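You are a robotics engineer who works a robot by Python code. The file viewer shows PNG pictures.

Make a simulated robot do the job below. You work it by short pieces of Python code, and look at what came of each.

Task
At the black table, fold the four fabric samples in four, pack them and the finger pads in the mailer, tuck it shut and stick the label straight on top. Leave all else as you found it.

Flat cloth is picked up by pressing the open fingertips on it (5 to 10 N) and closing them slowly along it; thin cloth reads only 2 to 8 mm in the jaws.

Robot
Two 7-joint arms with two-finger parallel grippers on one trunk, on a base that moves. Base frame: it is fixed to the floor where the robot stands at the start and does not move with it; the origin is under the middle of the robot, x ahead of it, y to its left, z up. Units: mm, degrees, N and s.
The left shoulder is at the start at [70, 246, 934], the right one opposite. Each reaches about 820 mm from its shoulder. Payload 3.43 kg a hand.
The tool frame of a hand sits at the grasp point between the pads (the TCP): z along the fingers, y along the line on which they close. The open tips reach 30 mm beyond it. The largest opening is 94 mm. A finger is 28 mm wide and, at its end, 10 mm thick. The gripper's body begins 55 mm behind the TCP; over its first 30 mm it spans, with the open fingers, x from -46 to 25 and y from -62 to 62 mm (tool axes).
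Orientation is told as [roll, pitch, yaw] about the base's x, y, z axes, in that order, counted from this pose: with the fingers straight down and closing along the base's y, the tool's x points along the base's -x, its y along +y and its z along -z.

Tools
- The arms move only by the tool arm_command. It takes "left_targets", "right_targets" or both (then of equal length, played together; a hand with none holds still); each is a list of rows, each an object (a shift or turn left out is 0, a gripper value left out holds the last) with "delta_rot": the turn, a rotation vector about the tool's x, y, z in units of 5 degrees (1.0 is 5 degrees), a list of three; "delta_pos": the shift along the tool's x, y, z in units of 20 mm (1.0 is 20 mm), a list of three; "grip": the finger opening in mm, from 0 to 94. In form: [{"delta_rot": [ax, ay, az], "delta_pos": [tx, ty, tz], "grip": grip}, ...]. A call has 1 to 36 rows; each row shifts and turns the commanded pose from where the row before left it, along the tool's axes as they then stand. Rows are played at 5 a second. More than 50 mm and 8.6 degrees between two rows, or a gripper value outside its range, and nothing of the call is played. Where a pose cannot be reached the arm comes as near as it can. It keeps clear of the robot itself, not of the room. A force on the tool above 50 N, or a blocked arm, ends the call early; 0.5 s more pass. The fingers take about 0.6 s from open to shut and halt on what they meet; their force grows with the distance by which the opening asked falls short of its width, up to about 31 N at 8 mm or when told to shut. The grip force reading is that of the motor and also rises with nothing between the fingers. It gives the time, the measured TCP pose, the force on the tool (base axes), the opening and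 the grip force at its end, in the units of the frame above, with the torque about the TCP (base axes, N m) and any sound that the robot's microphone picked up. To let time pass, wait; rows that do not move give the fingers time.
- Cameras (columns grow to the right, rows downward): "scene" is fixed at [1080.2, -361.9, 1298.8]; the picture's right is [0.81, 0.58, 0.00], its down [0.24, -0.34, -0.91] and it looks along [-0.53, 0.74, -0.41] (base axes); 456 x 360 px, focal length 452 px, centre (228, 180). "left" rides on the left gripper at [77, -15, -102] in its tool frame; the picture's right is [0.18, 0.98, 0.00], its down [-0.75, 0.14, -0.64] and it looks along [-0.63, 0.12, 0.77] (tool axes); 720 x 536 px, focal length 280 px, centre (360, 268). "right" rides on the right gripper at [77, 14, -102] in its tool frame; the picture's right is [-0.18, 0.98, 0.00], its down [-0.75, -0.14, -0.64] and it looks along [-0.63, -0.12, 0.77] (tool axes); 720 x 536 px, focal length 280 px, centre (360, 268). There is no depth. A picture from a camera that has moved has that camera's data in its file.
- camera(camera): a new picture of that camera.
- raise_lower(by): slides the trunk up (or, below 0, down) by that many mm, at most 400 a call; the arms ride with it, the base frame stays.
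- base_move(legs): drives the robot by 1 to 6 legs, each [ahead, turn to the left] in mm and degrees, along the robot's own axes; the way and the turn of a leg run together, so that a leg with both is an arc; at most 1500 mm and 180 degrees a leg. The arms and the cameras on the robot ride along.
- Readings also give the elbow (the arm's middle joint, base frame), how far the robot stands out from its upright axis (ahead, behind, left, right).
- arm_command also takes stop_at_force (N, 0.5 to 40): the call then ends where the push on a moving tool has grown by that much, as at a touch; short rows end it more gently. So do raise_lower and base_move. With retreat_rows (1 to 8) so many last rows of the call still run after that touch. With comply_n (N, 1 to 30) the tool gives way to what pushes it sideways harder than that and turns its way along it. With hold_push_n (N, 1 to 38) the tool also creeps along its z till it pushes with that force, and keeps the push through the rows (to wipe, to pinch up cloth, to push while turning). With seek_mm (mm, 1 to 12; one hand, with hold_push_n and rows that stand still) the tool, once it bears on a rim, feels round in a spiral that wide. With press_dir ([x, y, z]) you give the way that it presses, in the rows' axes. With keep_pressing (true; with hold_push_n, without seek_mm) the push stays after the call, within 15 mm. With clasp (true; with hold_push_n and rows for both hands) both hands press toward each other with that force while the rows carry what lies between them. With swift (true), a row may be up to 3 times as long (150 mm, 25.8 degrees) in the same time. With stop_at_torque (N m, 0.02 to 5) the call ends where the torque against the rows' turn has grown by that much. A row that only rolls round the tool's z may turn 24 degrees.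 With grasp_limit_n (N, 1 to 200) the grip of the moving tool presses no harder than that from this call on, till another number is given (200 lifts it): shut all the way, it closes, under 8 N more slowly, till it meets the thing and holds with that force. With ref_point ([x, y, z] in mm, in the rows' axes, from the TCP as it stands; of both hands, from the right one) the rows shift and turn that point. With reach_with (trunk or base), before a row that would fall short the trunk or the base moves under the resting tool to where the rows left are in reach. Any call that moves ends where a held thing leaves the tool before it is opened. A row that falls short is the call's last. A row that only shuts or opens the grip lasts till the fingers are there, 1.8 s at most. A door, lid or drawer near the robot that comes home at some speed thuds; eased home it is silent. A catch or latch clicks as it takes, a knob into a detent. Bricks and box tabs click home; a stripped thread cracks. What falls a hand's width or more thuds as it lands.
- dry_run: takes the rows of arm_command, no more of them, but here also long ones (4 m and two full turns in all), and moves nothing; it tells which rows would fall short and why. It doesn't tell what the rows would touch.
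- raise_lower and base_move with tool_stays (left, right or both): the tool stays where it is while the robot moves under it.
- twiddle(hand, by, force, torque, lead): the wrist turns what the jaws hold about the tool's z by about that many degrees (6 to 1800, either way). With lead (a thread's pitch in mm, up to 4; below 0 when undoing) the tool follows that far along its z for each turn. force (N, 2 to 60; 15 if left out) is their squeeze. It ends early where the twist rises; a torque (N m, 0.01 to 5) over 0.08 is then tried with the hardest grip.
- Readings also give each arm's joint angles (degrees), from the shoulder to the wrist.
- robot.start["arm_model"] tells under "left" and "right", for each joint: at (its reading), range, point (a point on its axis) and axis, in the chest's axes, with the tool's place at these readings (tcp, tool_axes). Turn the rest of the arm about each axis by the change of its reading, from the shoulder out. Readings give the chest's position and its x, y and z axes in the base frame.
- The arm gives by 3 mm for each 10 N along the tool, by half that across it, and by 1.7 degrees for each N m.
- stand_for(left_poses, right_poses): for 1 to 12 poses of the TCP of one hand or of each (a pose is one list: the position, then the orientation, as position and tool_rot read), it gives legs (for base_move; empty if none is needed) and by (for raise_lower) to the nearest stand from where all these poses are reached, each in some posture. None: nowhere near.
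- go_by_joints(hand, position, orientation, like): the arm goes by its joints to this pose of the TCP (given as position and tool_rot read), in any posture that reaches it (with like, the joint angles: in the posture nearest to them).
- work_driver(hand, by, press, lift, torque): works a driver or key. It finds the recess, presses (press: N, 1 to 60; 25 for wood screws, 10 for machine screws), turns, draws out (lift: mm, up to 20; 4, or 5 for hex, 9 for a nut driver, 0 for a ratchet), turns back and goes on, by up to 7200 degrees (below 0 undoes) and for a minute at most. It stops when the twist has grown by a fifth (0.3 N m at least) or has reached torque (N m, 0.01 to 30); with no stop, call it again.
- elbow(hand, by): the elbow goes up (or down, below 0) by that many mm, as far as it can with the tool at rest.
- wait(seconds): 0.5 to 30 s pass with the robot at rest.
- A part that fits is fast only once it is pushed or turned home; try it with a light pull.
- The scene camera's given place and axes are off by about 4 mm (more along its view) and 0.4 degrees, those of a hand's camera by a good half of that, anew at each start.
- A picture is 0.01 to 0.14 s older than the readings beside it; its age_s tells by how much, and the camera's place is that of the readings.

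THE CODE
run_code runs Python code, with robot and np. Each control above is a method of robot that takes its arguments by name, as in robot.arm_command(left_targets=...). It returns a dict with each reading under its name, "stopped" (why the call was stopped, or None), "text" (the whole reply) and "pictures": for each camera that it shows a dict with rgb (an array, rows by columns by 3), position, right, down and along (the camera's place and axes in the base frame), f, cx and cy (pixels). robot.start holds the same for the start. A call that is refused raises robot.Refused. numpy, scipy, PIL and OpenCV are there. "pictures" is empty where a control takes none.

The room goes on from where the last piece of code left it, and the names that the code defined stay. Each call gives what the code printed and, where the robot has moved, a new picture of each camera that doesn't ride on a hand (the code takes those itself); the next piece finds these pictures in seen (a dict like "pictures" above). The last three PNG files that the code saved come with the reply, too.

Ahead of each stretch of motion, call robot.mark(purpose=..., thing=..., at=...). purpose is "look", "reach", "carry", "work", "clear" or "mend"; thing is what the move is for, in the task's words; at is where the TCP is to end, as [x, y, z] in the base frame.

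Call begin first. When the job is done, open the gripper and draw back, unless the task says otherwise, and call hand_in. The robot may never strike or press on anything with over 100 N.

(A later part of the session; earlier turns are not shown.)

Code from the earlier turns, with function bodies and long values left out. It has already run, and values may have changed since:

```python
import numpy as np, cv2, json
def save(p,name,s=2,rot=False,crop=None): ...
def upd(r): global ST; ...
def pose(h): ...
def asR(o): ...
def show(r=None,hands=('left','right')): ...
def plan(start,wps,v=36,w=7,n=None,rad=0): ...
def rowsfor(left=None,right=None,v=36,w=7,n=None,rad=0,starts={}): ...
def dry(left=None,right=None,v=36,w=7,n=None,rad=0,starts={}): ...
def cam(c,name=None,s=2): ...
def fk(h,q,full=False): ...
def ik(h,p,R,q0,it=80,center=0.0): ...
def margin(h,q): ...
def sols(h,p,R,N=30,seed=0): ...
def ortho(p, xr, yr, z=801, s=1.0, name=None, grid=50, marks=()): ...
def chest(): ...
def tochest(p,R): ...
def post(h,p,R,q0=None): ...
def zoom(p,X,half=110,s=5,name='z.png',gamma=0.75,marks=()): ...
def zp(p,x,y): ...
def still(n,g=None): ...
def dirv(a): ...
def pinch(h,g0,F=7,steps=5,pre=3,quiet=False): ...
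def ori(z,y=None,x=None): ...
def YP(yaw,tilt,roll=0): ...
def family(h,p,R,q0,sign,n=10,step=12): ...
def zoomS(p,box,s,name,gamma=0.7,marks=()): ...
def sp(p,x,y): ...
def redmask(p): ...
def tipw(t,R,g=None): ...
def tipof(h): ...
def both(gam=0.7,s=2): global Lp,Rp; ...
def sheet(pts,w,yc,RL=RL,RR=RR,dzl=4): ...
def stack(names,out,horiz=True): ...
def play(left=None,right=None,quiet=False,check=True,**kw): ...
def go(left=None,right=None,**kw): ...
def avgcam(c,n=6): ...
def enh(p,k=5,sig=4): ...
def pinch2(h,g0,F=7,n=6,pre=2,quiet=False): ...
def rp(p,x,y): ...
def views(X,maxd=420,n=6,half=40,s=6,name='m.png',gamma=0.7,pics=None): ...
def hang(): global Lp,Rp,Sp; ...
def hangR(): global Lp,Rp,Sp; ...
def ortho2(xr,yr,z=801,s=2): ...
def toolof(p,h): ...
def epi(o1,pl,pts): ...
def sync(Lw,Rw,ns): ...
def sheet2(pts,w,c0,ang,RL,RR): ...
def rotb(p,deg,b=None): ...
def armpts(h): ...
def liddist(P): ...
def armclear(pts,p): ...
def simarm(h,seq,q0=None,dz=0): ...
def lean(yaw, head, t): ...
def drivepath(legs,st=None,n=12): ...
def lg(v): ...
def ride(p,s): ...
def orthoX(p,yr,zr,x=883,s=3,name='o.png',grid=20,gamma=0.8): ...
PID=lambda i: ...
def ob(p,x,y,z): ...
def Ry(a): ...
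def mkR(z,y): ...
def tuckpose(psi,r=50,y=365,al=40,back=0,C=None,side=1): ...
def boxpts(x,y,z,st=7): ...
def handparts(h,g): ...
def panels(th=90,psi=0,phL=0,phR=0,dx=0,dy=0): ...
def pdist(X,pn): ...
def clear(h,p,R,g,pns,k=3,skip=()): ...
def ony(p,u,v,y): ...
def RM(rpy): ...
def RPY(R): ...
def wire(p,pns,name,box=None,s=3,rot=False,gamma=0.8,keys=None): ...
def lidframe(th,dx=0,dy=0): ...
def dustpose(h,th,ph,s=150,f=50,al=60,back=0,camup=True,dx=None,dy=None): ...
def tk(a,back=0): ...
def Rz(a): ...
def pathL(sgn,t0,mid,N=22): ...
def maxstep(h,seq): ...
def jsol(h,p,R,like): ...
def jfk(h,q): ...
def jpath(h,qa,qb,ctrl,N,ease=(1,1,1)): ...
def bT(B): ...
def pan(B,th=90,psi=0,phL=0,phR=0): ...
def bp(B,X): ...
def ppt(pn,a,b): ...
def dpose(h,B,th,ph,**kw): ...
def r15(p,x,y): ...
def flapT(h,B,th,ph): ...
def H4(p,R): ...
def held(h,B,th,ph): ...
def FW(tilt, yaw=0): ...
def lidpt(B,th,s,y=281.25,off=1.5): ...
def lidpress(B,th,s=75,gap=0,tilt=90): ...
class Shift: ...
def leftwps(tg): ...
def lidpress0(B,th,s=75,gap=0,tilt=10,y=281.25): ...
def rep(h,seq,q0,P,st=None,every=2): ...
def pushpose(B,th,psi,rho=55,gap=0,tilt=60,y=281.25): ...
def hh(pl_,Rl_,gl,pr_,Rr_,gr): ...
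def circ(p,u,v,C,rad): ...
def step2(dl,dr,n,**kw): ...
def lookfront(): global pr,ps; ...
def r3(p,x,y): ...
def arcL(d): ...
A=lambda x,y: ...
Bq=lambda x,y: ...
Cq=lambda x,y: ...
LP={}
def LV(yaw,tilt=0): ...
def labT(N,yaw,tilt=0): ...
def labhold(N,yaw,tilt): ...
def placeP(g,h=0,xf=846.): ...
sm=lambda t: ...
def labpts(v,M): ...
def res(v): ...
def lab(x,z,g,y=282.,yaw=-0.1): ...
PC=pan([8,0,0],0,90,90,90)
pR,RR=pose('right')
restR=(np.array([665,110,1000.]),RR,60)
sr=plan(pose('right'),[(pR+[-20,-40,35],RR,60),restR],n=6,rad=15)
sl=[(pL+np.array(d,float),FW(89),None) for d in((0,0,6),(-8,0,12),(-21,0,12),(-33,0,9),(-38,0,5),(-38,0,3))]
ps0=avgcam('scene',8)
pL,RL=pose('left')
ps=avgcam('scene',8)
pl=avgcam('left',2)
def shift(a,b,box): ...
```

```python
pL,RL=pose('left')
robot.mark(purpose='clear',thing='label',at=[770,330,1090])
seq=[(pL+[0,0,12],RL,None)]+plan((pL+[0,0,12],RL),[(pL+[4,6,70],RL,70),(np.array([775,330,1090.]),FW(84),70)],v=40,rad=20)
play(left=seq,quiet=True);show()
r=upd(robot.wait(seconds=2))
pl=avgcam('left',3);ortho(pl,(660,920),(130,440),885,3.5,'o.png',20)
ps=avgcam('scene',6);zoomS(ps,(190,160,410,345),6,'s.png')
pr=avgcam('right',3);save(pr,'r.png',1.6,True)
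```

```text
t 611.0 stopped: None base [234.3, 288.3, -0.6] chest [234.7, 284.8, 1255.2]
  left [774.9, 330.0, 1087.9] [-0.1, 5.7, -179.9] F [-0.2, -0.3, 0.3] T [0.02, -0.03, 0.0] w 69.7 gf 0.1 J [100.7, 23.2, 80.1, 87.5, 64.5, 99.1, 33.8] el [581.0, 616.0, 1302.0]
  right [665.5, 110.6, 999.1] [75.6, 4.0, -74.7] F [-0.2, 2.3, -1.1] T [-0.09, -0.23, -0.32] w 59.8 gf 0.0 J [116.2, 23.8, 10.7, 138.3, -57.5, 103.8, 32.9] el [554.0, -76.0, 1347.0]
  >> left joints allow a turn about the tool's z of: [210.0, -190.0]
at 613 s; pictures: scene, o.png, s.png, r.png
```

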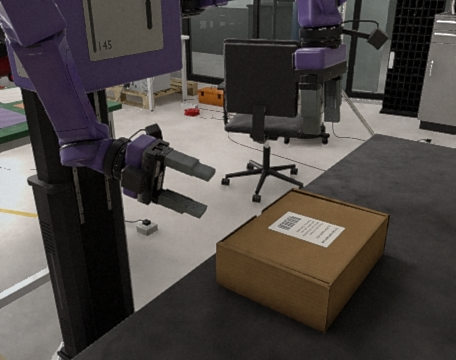

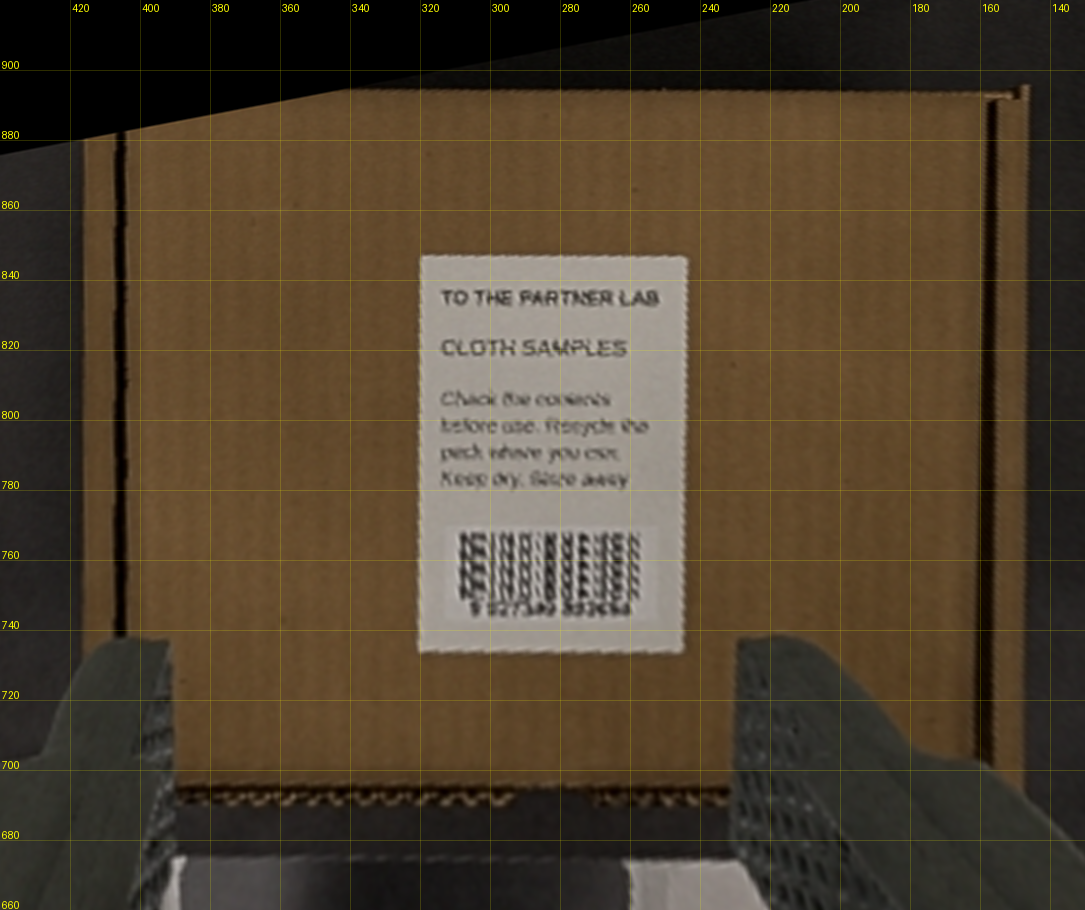

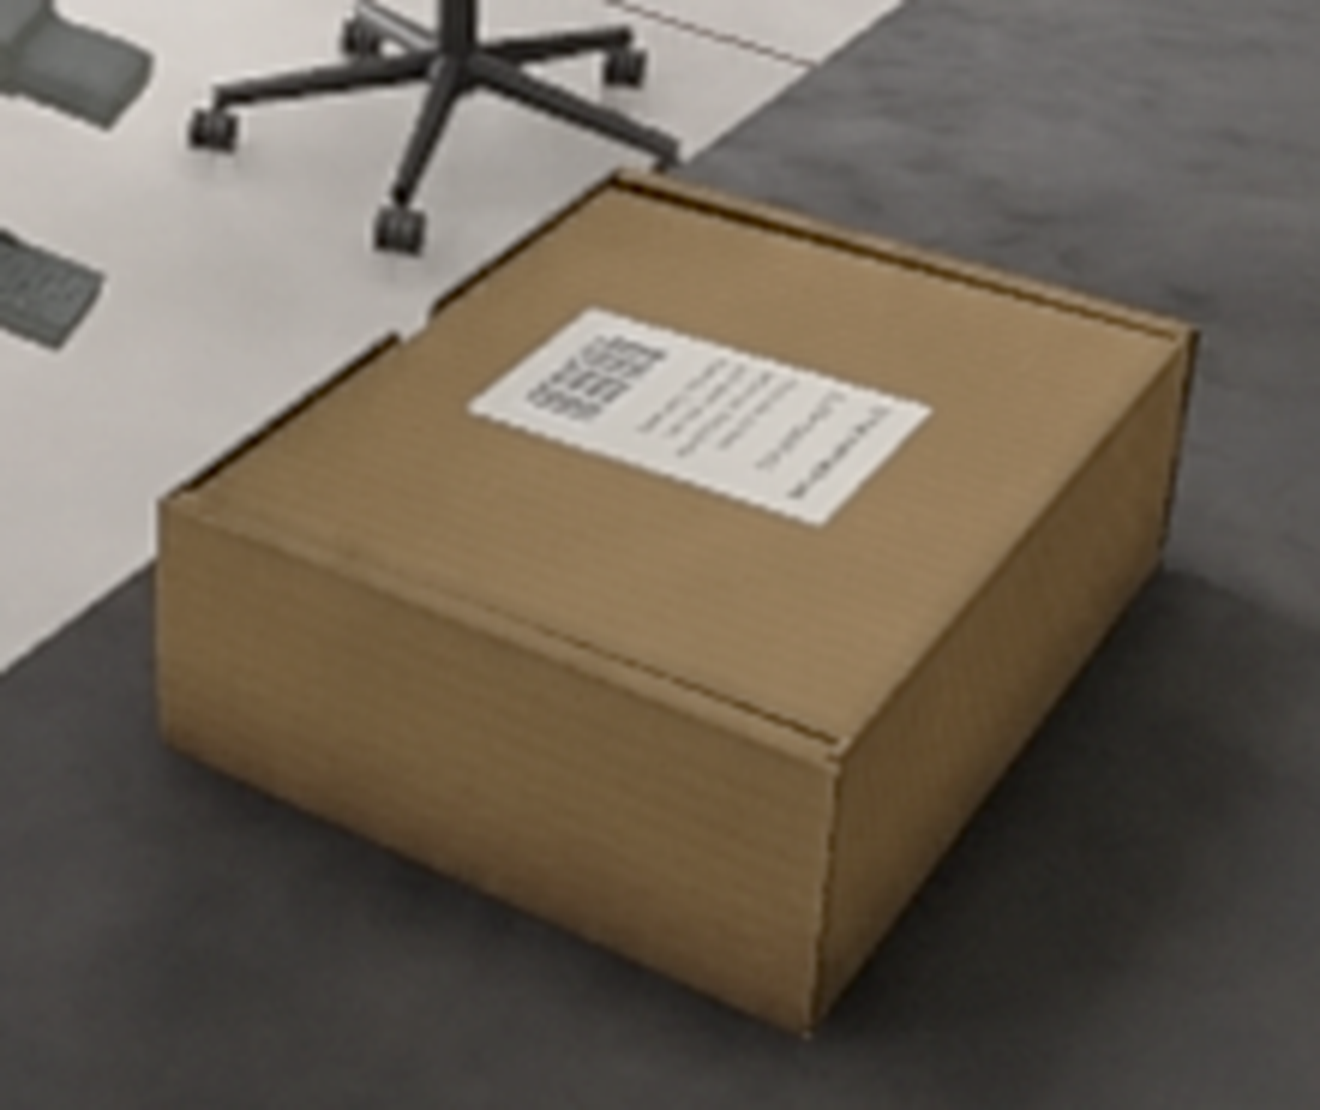

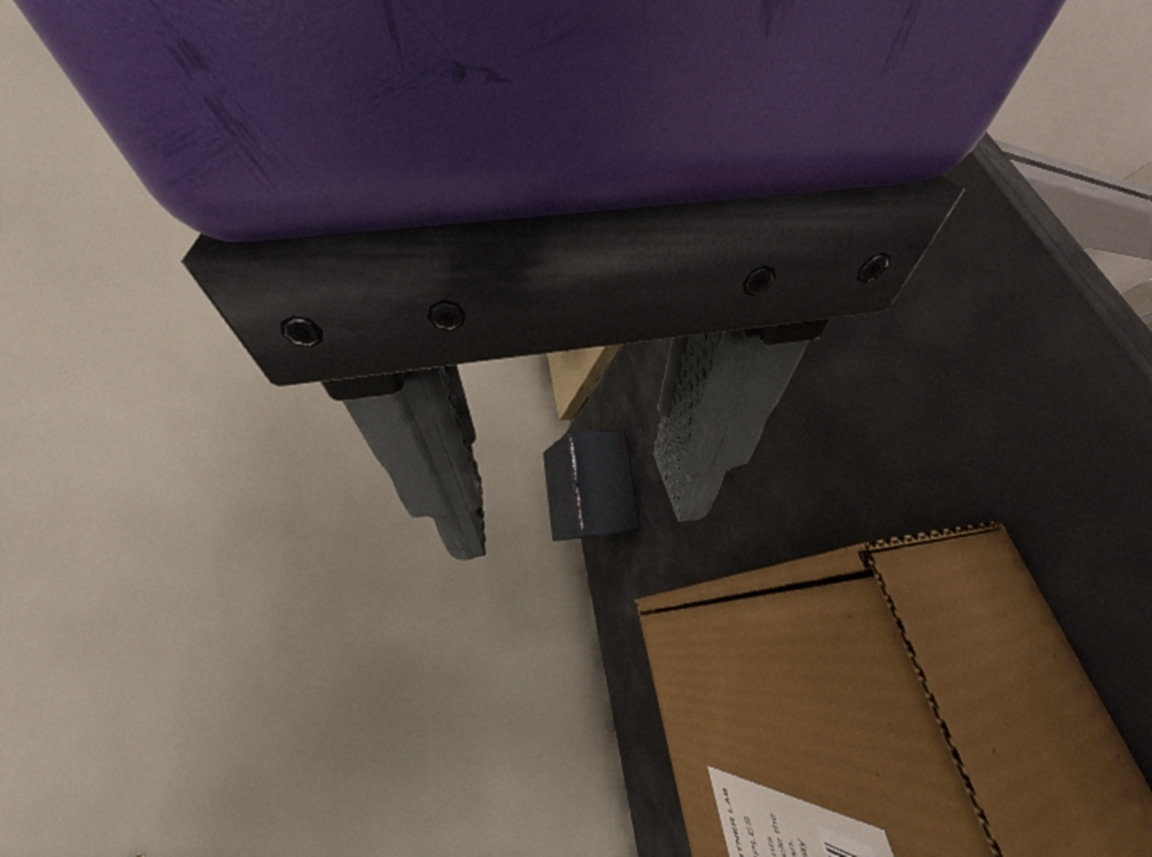

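```python
zoom(pr,(1050,0,850),60,8,'z.png',0.6,marks=[LP[k] for k in('peelL','peelR','blkTopFL','blkTopFR','blkBotNL')])
ps2=avgcam('scene',6);print(shift(ps,ps2,(262,205,352,254)))
```

```text
[-0. -0.]
at 613 s; pictures: z.png
```

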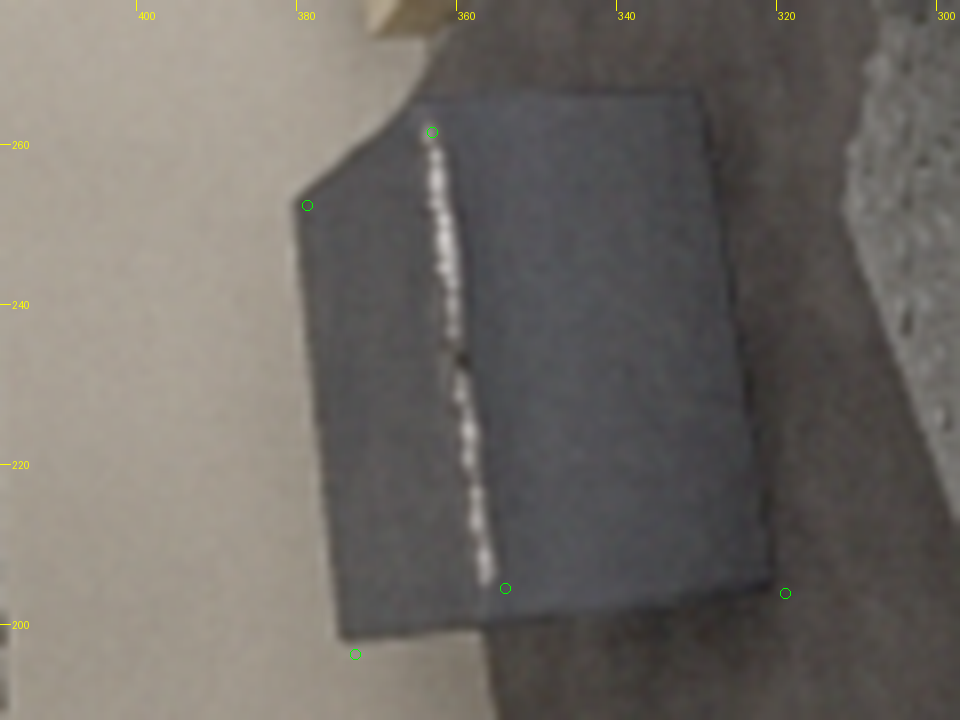

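Request:
hand_in()

```text
Handed in.
```

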